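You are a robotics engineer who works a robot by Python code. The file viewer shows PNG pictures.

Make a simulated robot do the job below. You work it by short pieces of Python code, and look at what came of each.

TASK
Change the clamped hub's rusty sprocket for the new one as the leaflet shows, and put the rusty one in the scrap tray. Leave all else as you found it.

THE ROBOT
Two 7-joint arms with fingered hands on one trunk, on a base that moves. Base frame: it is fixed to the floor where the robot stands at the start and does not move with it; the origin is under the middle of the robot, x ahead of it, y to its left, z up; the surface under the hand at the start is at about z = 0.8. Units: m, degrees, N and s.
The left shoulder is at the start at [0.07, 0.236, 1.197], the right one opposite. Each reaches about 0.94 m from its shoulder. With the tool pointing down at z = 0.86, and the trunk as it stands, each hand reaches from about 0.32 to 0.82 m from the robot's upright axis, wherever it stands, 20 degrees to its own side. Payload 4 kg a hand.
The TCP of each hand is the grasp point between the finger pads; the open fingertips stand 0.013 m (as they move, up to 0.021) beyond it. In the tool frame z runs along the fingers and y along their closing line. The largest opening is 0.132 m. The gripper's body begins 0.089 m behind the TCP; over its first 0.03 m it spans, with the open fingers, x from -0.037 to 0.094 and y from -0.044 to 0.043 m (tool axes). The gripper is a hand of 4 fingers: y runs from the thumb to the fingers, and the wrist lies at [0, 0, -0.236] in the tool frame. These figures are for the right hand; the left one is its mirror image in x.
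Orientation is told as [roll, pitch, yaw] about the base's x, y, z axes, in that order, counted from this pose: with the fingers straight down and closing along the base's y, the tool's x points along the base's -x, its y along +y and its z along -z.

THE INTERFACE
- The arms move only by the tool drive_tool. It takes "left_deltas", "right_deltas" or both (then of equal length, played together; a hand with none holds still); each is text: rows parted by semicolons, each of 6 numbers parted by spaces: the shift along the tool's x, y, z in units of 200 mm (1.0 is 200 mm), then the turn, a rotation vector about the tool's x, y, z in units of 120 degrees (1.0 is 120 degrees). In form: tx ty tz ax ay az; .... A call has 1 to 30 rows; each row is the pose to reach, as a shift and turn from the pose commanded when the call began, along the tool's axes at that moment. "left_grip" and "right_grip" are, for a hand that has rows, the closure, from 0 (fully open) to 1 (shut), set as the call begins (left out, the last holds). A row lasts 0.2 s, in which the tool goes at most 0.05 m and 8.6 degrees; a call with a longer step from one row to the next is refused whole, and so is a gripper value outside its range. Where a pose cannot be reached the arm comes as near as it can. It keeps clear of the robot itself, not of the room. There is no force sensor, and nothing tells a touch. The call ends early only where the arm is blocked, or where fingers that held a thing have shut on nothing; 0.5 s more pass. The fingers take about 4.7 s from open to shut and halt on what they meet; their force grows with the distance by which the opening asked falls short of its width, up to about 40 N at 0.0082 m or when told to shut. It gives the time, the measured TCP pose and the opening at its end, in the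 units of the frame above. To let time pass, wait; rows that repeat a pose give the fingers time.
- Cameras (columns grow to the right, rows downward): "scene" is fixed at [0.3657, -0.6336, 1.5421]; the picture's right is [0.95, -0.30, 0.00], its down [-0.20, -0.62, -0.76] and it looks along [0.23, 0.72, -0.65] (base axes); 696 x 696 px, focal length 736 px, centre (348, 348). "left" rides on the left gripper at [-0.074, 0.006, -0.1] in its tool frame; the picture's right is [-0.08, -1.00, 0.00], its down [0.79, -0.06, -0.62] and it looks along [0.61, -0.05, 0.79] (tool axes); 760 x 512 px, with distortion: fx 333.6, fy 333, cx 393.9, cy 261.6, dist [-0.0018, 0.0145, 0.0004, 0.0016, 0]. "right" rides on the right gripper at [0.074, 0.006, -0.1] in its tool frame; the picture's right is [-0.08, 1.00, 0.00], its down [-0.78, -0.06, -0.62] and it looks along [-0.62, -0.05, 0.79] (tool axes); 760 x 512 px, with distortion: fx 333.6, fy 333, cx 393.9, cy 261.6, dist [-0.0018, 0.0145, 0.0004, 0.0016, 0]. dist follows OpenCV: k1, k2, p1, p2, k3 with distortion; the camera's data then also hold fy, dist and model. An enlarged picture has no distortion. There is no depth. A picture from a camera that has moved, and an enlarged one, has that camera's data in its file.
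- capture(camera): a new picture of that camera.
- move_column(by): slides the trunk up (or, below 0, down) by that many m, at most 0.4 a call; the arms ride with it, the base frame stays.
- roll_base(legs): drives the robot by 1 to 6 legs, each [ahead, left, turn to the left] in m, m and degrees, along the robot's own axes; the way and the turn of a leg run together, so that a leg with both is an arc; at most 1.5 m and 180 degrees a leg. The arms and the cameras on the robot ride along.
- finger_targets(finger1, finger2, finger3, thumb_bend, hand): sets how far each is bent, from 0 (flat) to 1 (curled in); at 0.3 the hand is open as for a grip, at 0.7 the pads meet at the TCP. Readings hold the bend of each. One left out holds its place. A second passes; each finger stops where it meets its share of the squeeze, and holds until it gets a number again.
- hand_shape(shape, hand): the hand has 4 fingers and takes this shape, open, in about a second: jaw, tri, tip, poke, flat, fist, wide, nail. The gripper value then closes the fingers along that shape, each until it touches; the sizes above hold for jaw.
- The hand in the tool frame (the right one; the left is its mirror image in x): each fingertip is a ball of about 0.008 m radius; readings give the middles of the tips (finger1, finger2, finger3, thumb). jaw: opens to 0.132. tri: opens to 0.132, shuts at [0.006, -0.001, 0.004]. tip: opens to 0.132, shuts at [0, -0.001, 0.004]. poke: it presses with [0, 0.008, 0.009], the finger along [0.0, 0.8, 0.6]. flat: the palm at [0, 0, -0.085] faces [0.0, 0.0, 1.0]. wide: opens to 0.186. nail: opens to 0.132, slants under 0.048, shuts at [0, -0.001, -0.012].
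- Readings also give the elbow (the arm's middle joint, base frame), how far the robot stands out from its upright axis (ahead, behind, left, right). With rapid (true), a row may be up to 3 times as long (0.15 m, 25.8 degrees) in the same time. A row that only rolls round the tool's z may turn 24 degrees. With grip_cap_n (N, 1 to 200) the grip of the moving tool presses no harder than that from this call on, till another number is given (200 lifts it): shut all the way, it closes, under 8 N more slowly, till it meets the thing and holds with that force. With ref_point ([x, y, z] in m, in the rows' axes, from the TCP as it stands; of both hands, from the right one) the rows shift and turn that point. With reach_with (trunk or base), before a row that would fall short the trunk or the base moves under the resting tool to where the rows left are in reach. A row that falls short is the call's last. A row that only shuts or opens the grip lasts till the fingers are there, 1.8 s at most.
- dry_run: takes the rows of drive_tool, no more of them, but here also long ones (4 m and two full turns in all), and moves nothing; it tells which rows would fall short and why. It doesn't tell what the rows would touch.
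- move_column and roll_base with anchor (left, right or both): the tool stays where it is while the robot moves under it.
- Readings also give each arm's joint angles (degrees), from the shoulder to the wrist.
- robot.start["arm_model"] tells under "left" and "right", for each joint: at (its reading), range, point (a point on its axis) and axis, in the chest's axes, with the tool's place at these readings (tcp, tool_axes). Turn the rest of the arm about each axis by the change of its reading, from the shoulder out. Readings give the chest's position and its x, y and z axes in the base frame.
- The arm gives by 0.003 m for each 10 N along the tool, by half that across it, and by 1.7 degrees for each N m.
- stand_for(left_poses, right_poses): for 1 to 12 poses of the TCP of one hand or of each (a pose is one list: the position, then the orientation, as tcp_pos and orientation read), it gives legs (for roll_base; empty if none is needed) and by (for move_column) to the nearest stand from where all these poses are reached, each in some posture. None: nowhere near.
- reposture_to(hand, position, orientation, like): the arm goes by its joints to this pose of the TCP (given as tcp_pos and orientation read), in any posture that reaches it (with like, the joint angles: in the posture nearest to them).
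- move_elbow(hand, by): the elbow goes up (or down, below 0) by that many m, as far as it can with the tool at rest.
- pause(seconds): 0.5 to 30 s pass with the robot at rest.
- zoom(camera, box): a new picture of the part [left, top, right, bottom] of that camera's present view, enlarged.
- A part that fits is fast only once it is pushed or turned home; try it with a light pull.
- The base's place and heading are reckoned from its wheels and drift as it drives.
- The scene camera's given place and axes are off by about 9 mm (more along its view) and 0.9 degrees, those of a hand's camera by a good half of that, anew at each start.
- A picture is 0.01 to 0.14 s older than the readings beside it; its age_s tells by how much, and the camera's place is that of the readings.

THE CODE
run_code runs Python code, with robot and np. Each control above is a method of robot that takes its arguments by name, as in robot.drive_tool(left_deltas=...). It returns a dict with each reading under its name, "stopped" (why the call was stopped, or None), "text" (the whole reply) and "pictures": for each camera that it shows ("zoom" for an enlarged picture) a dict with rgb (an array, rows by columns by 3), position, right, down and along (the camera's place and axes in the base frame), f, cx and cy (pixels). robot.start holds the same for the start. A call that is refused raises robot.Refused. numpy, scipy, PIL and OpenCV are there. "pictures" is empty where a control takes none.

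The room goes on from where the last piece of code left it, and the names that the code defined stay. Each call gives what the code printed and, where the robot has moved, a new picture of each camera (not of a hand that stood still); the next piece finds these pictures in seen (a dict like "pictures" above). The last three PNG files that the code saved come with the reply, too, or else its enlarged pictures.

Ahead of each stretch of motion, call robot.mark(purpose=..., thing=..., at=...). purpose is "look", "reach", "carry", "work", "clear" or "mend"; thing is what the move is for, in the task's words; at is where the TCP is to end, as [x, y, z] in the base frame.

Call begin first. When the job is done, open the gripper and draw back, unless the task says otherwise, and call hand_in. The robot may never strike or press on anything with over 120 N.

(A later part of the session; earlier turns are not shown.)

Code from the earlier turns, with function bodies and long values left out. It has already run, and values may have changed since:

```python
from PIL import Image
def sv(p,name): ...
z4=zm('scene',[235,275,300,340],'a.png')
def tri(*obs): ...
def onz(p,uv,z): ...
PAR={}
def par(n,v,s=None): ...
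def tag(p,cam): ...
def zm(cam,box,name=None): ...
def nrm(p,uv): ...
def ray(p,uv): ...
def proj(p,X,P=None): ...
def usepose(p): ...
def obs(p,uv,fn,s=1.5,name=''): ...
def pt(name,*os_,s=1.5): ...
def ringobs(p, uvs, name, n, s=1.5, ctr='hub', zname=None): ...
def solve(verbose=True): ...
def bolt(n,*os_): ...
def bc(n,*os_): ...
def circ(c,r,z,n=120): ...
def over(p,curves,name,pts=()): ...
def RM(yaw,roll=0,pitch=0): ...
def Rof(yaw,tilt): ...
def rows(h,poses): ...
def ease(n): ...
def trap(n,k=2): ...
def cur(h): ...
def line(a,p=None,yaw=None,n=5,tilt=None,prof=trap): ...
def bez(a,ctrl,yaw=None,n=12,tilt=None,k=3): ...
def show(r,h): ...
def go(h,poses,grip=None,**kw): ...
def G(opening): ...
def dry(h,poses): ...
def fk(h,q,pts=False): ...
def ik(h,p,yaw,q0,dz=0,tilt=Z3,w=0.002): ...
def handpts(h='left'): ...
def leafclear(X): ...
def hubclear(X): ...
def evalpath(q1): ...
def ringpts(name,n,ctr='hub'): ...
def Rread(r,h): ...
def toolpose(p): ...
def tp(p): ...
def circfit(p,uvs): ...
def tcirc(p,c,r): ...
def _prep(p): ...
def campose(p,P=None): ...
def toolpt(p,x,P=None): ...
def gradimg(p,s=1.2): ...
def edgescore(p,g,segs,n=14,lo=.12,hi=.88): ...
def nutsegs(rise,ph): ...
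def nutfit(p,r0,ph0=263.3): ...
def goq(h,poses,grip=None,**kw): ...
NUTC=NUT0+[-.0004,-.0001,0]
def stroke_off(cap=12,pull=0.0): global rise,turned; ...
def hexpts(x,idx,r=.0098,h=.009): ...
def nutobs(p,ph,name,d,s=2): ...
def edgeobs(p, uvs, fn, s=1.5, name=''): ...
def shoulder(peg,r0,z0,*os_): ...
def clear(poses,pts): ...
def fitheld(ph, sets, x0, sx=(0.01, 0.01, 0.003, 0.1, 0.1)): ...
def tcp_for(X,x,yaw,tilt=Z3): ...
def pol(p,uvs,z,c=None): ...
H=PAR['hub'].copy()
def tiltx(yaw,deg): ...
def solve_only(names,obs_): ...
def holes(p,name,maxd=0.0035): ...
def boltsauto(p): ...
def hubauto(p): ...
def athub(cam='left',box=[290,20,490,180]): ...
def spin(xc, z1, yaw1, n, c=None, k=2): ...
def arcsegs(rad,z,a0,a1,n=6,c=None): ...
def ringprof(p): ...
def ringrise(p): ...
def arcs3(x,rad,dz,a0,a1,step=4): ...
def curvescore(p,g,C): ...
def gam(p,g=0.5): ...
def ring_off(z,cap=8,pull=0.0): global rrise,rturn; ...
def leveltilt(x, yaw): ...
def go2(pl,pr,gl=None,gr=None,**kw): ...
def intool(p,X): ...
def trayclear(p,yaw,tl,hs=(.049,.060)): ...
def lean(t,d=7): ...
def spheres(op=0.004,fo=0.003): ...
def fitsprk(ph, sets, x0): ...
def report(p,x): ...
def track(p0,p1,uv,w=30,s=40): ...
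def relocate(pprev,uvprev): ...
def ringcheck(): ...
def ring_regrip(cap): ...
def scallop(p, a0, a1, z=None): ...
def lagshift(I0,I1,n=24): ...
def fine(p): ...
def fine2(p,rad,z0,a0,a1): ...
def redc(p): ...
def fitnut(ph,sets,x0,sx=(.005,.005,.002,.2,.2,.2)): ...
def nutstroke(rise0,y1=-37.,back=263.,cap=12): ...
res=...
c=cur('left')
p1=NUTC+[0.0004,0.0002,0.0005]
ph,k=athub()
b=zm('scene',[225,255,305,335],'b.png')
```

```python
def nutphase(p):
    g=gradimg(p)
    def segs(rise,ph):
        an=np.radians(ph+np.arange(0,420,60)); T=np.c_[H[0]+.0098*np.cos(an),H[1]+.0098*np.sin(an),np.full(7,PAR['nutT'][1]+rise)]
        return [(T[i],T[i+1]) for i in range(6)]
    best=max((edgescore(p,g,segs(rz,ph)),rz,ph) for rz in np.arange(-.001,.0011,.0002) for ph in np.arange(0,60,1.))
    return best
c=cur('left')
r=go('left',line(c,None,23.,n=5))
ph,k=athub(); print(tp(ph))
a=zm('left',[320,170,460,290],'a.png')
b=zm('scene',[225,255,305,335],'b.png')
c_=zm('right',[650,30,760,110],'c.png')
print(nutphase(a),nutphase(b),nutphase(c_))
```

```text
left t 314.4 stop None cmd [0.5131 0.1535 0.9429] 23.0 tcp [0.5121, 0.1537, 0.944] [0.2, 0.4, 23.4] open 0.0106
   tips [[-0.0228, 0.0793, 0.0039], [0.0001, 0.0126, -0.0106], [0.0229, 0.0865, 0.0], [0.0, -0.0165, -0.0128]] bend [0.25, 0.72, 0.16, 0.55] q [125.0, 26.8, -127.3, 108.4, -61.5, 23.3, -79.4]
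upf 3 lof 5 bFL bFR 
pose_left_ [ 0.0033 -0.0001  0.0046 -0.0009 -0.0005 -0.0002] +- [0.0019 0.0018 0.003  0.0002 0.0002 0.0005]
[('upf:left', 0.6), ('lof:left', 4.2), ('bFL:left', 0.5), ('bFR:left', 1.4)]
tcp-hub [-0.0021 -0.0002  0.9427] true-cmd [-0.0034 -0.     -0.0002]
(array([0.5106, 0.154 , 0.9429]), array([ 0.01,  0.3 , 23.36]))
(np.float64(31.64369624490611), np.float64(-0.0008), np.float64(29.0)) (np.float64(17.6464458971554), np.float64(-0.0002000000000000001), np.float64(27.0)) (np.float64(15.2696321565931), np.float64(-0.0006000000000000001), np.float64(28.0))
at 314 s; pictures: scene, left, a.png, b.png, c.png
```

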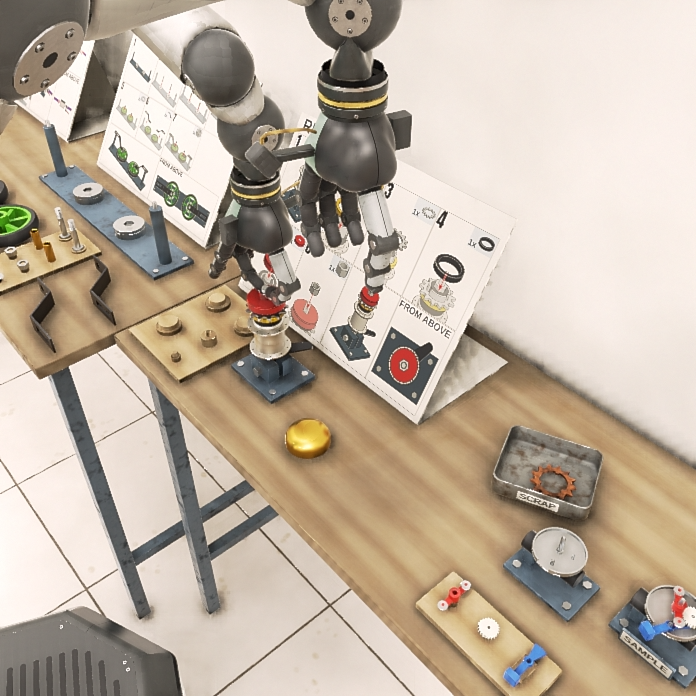

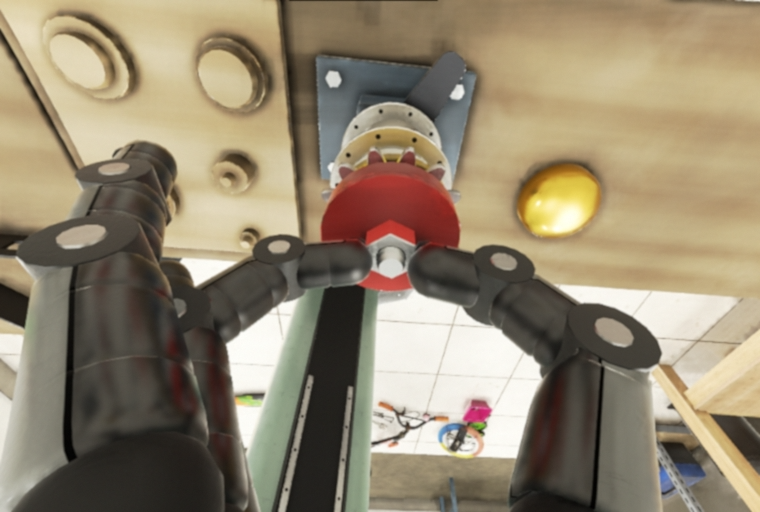

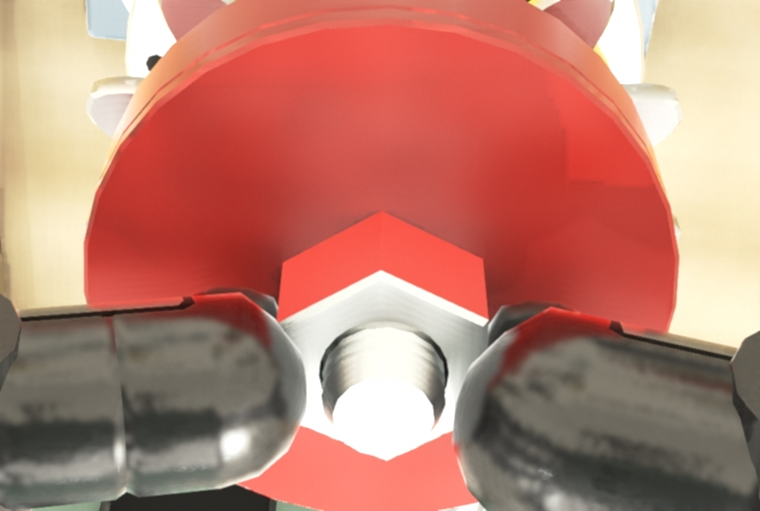

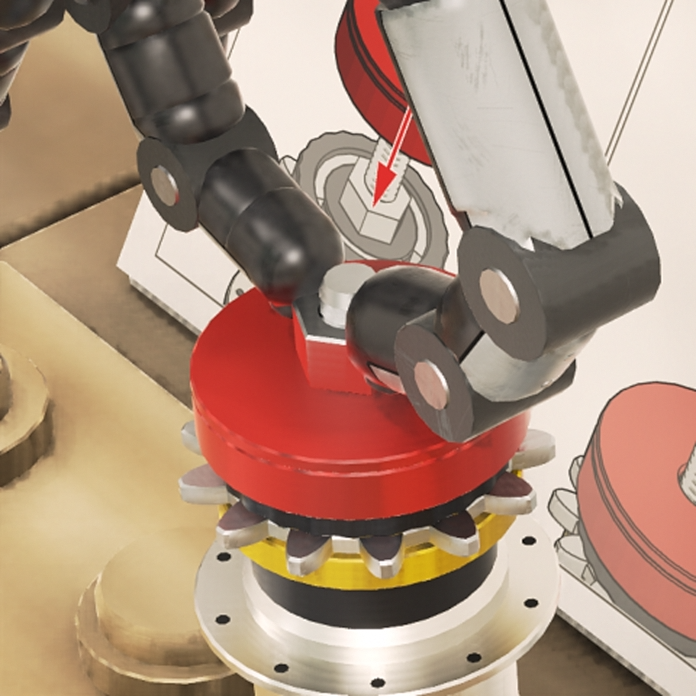

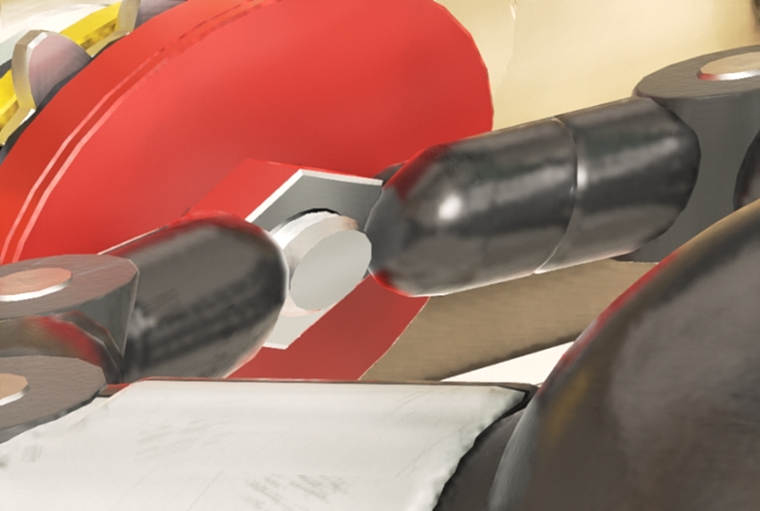

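```python
c=cur('left')
r=go('left',line(c,None,8.,n=3))
a=zm('left',[320,170,460,290],'a.png')
b=zm('scene',[225,255,305,335],'b.png')
c_=zm('right',[650,30,760,110],'c.png')
ph,k=athub(); print(tp(ph))
print(nutphase(a),nutphase(b),nutphase(c_))
```

```text
left t 315.3 stop None cmd [0.5131 0.1535 0.9429] 8.0 tcp [0.5089, 0.1547, 0.9444] [-0.1, 0.6, 8.7] open 0.0111
   tips [[-0.0237, 0.0788, 0.0041], [0.0007, 0.0145, -0.0095], [0.023, 0.0862, -0.0007], [0.0003, -0.0166, -0.0131]] bend [0.26, 0.72, 0.16, 0.55] q [124.1, 27.3, -126.1, 108.1, -62.8, 23.1, -94.7]
upf 4 lof 4 bFL bFR 
pose_left_ [ 0.002  -0.0007  0.0242  0.0002  0.0002  0.0001] +- [0.0017 0.0017 0.0027 0.0002 0.0001 0.0004]
[('upf:left', 0.1), ('lof:left', 0.2), ('bFL:left', 0.4), ('bFR:left', 0.7)]
tcp-hub [-0.003   0.0003  0.944 ] true-cmd [-0.0043  0.0005  0.0011]
(array([0.5085, 0.1538, 0.9439]), array([-0.11,  0.69,  8.47]))
(np.float64(28.051637108608922), np.float64(-0.0004000000000000001), np.float64(24.0)) (np.float64(19.859638856943086), np.float64(0.00019999999999999987), np.float64(29.0)) (np.float64(11.844930846100477), np.float64(-0.0004000000000000001), np.float64(23.0))
at 315 s; pictures: scene, left, a.png, b.png, c.png
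```

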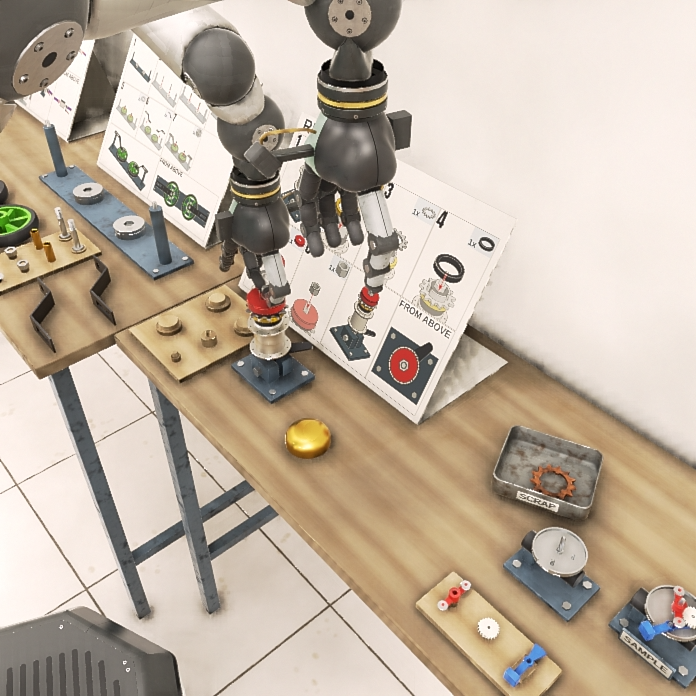

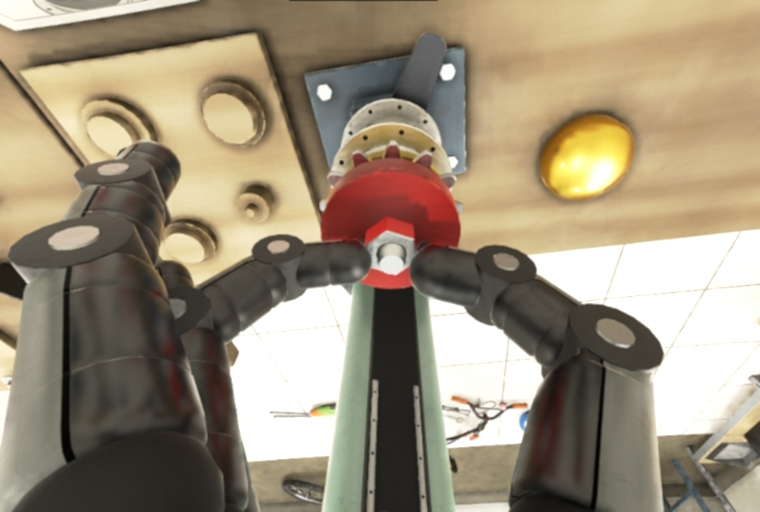

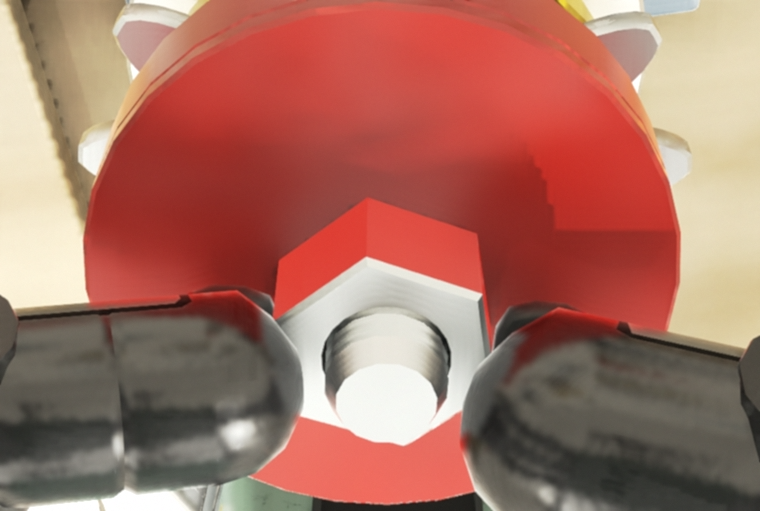

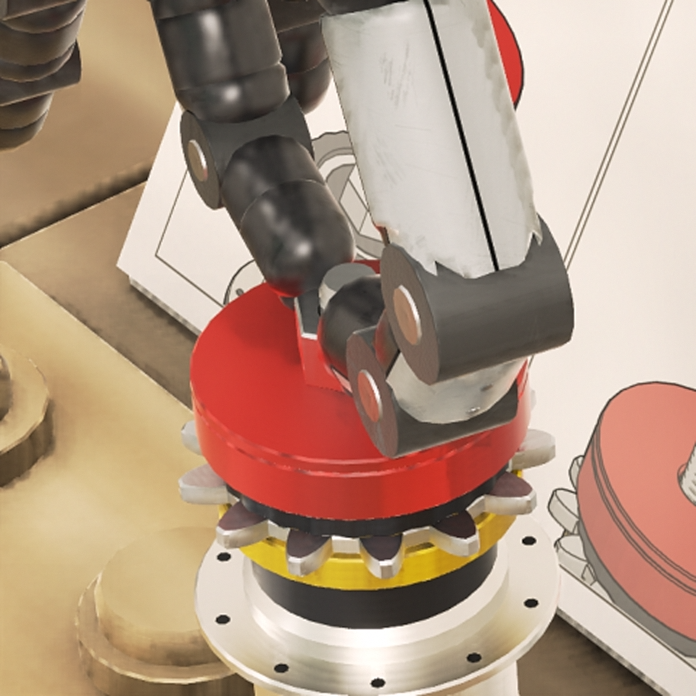

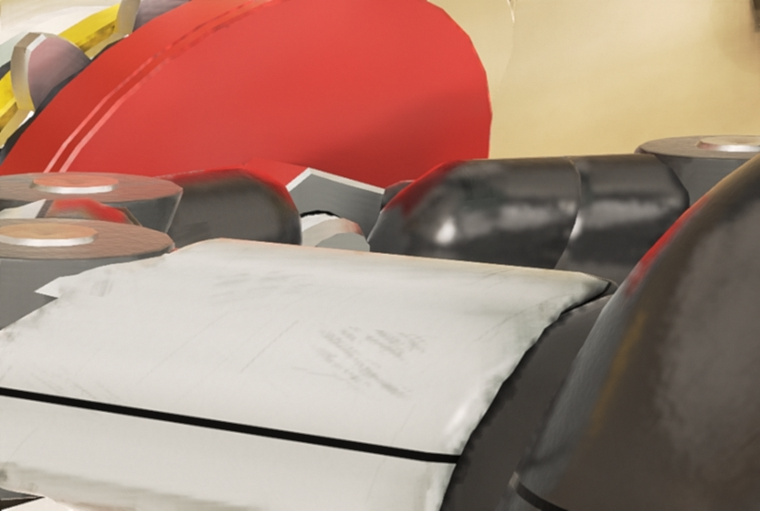

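```python
c=cur('left'); pl_end=np.array([0.43,0.24,1.09]); pr_end=np.array([0.46,-0.14,1.13])
robot.mark(purpose='clear',thing='nut',at=[float(v) for v in pl_end])
r=go('left',[c]+line(c,c[0]+[0,0,0.05],n=4),G(0.028))
c=cur('left'); cr=cur('right')
pl=bez(c,[c[0]+[0,0,0.07],pl_end],n=10); pr=line(cr,pr_end,n=10)
dry('left',pl); dry('right',pr)
r=go2(pl,pr,0.0,0.0)
a=zm('scene',[235,275,300,340],'a.png')
sv(z4,'b.png')
c_=zm('scene',[485,410,615,540],'c.png')
print(nutfit(zm('scene',[225,255,305,335]),0.0,264))
```

```text
left t 317.7 stop None cmd [0.5131 0.1535 0.9929] 8.0 tcp [0.5116, 0.1561, 0.9936] [0.0, 0.4, 8.3] open 0.0288
   tips [[-0.0232, 0.1021, -0.0106], [0.0007, 0.0216, -0.0112], [0.0229, 0.1034, -0.0126], [-0.0002, -0.0244, -0.0131]] bend [0.01, 0.66, 0.01, 0.5] q [129.0, 27.6, -124.1, 107.5, -66.5, 28.5, -96.2]
every row is in reach
every row is in reach
left t 320.1 stop None cmd [0.43 0.24 1.09] 8.0 tcp [0.4293, 0.2425, 1.0914] [0.0, 0.4, 8.2] open 0.1311
   tips [[-0.0232, 0.1021, -0.0106], [0.0001, 0.0737, 0.0045], [0.0229, 0.1034, -0.0126], [0.0007, -0.0763, 0.0037]] bend [0.01, 0.3, 0.01, 0.29] q [150.1, 43.0, -127.3, 121.5, -76.0, 39.2, -102.5]
right t 320.1 stop None cmd [ 0.46 -0.14  1.13] 10.0 tcp [0.4584, -0.1421, 1.1305] [0.1, -0.1, 9.8] open 0.1322
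   tips [[0.0227, 0.0739, 0.0049], [0.0009, 0.0742, 0.0046], [-0.023, 0.0748, 0.0054], [-0.0007, -0.0764, 0.0035]] bend [0.3, 0.3, 0.3, 0.28] q [146.8, 27.4, -119.9, 110.4, -72.9, 45.6, 66.9]
(np.float64(-0.00012632211893796847), np.float64(263.36588794738054), np.float64(19.421096269179305))
at 320 s; pictures: scene, right, left, a.png, b.png, c.png
```

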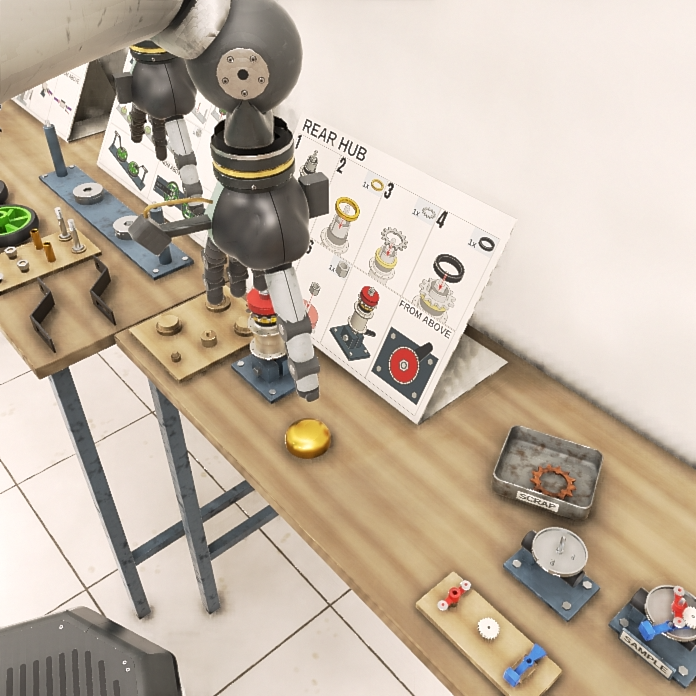

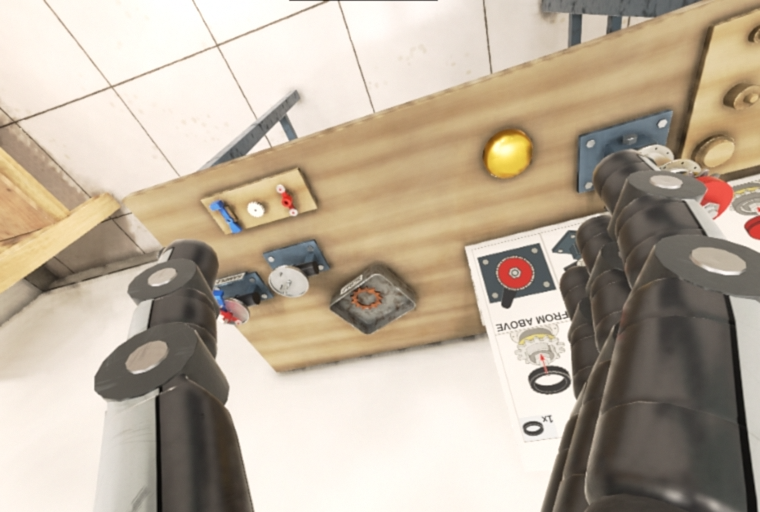

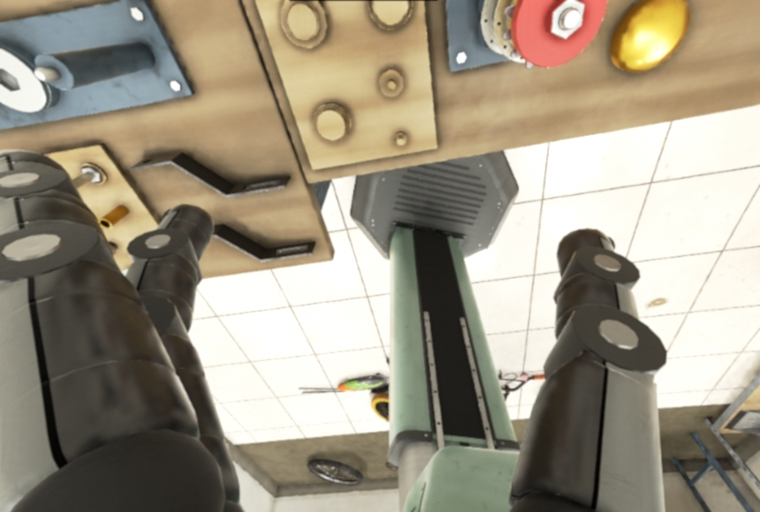

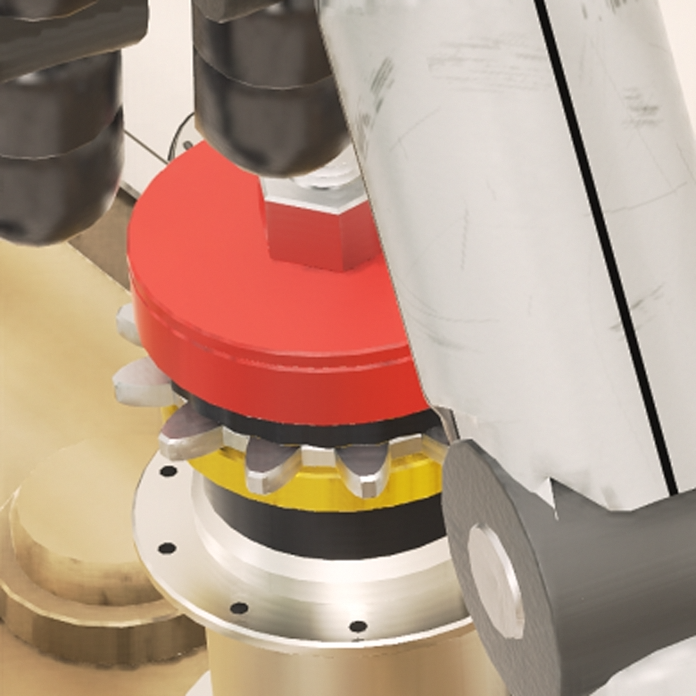

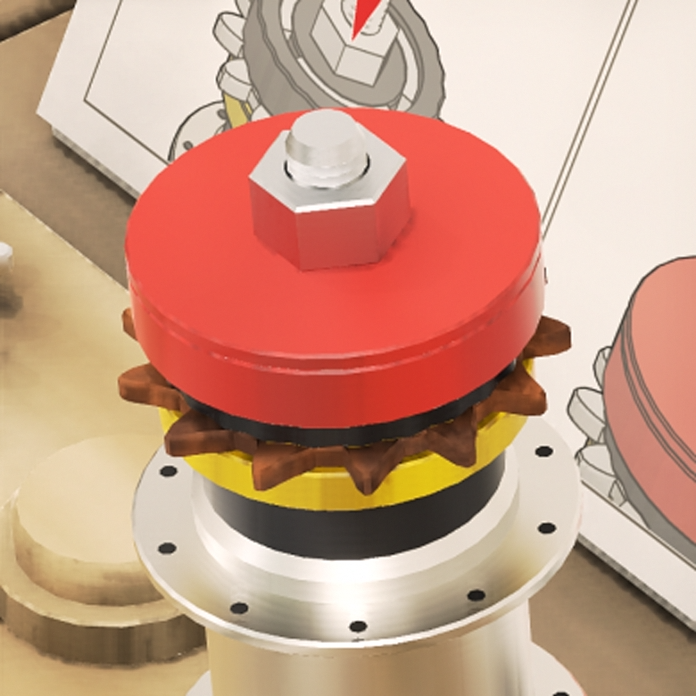

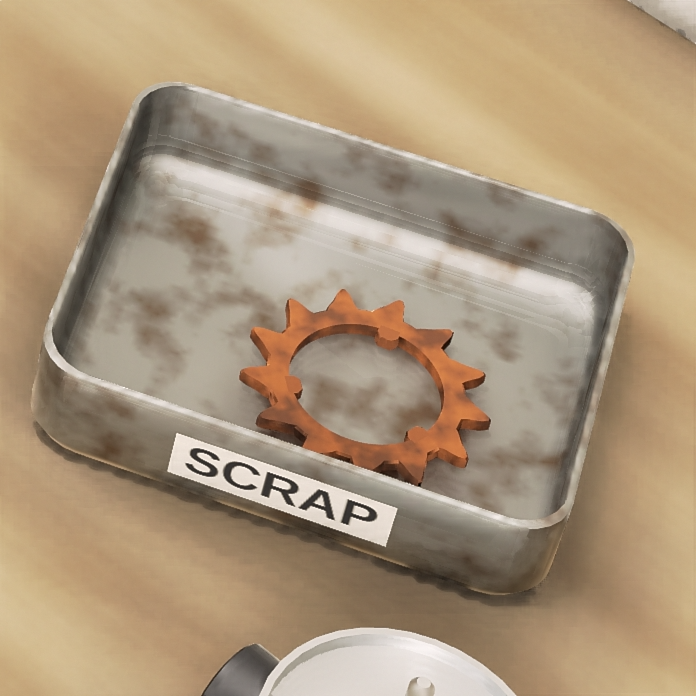

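```python
s0=robot.start['pictures']['scene']['rgb']; s1=robot.capture(camera='scene')['pictures']['scene']['rgb']
d=np.clip(np.abs(s0.astype(int)-s1.astype(int))*3,0,255).astype(np.uint8)
Image.fromarray(np.hstack([s0,s1])).save('a.png'); Image.fromarray(d).save('b.png')
c_=zm('left',[470,0,620,100],'c.png')
```

```text
at 320 s; pictures: a.png, b.png, c.png
```

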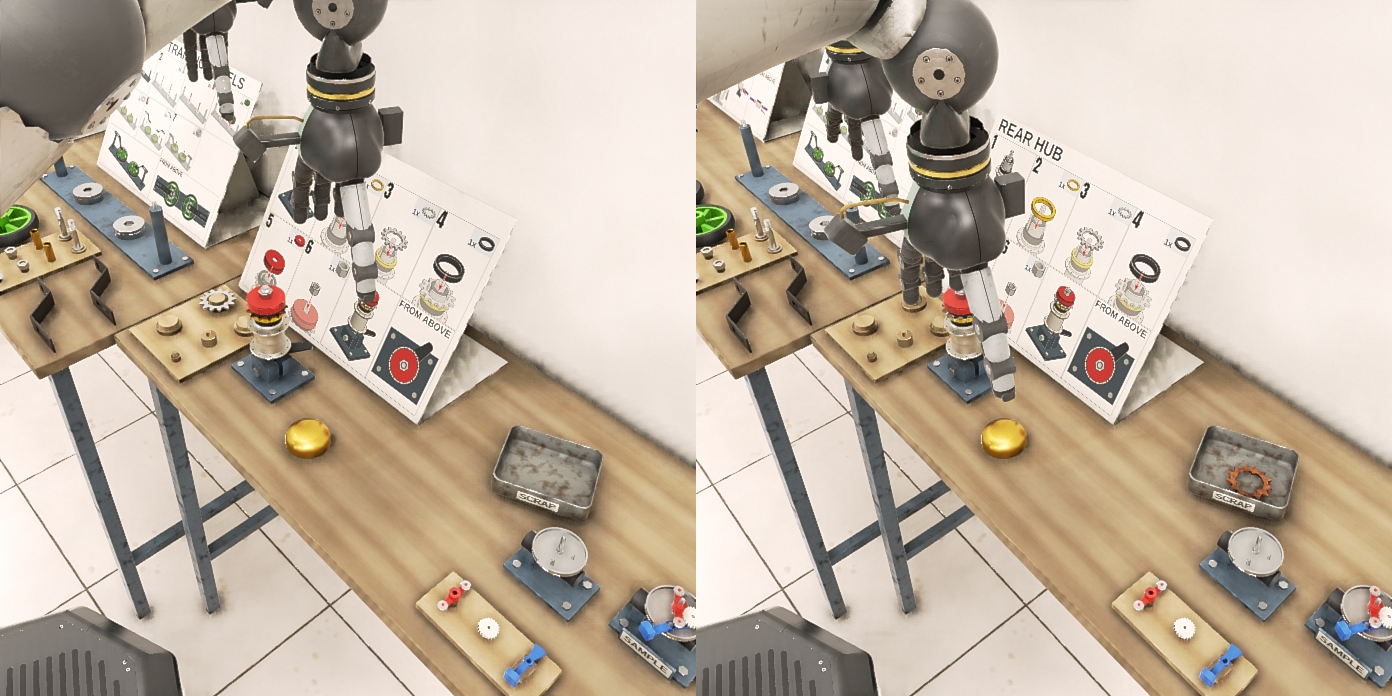

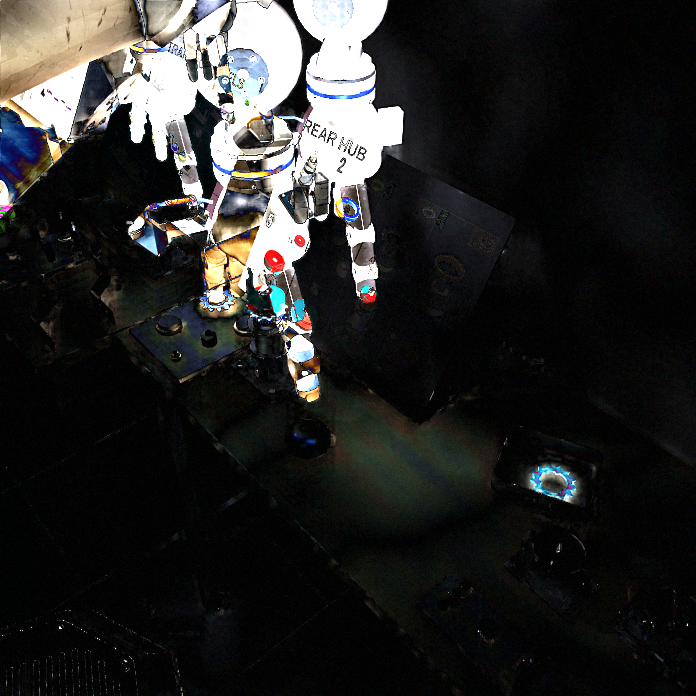

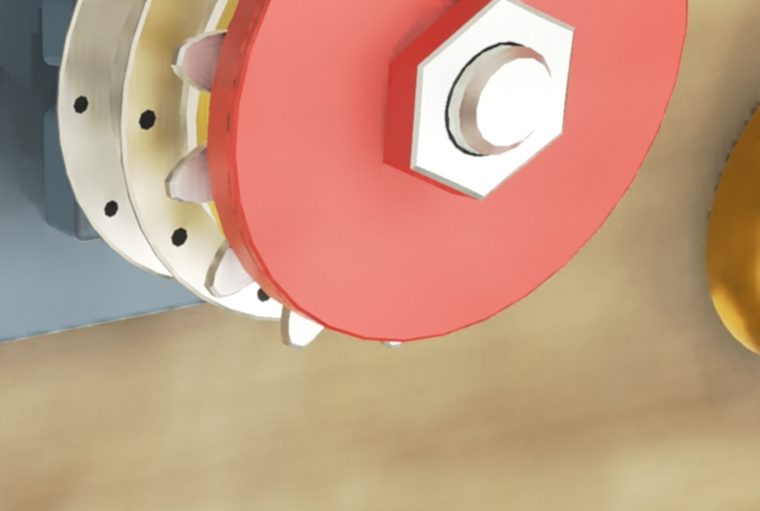

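Request:
hand_in()

```text
Handed in.
```

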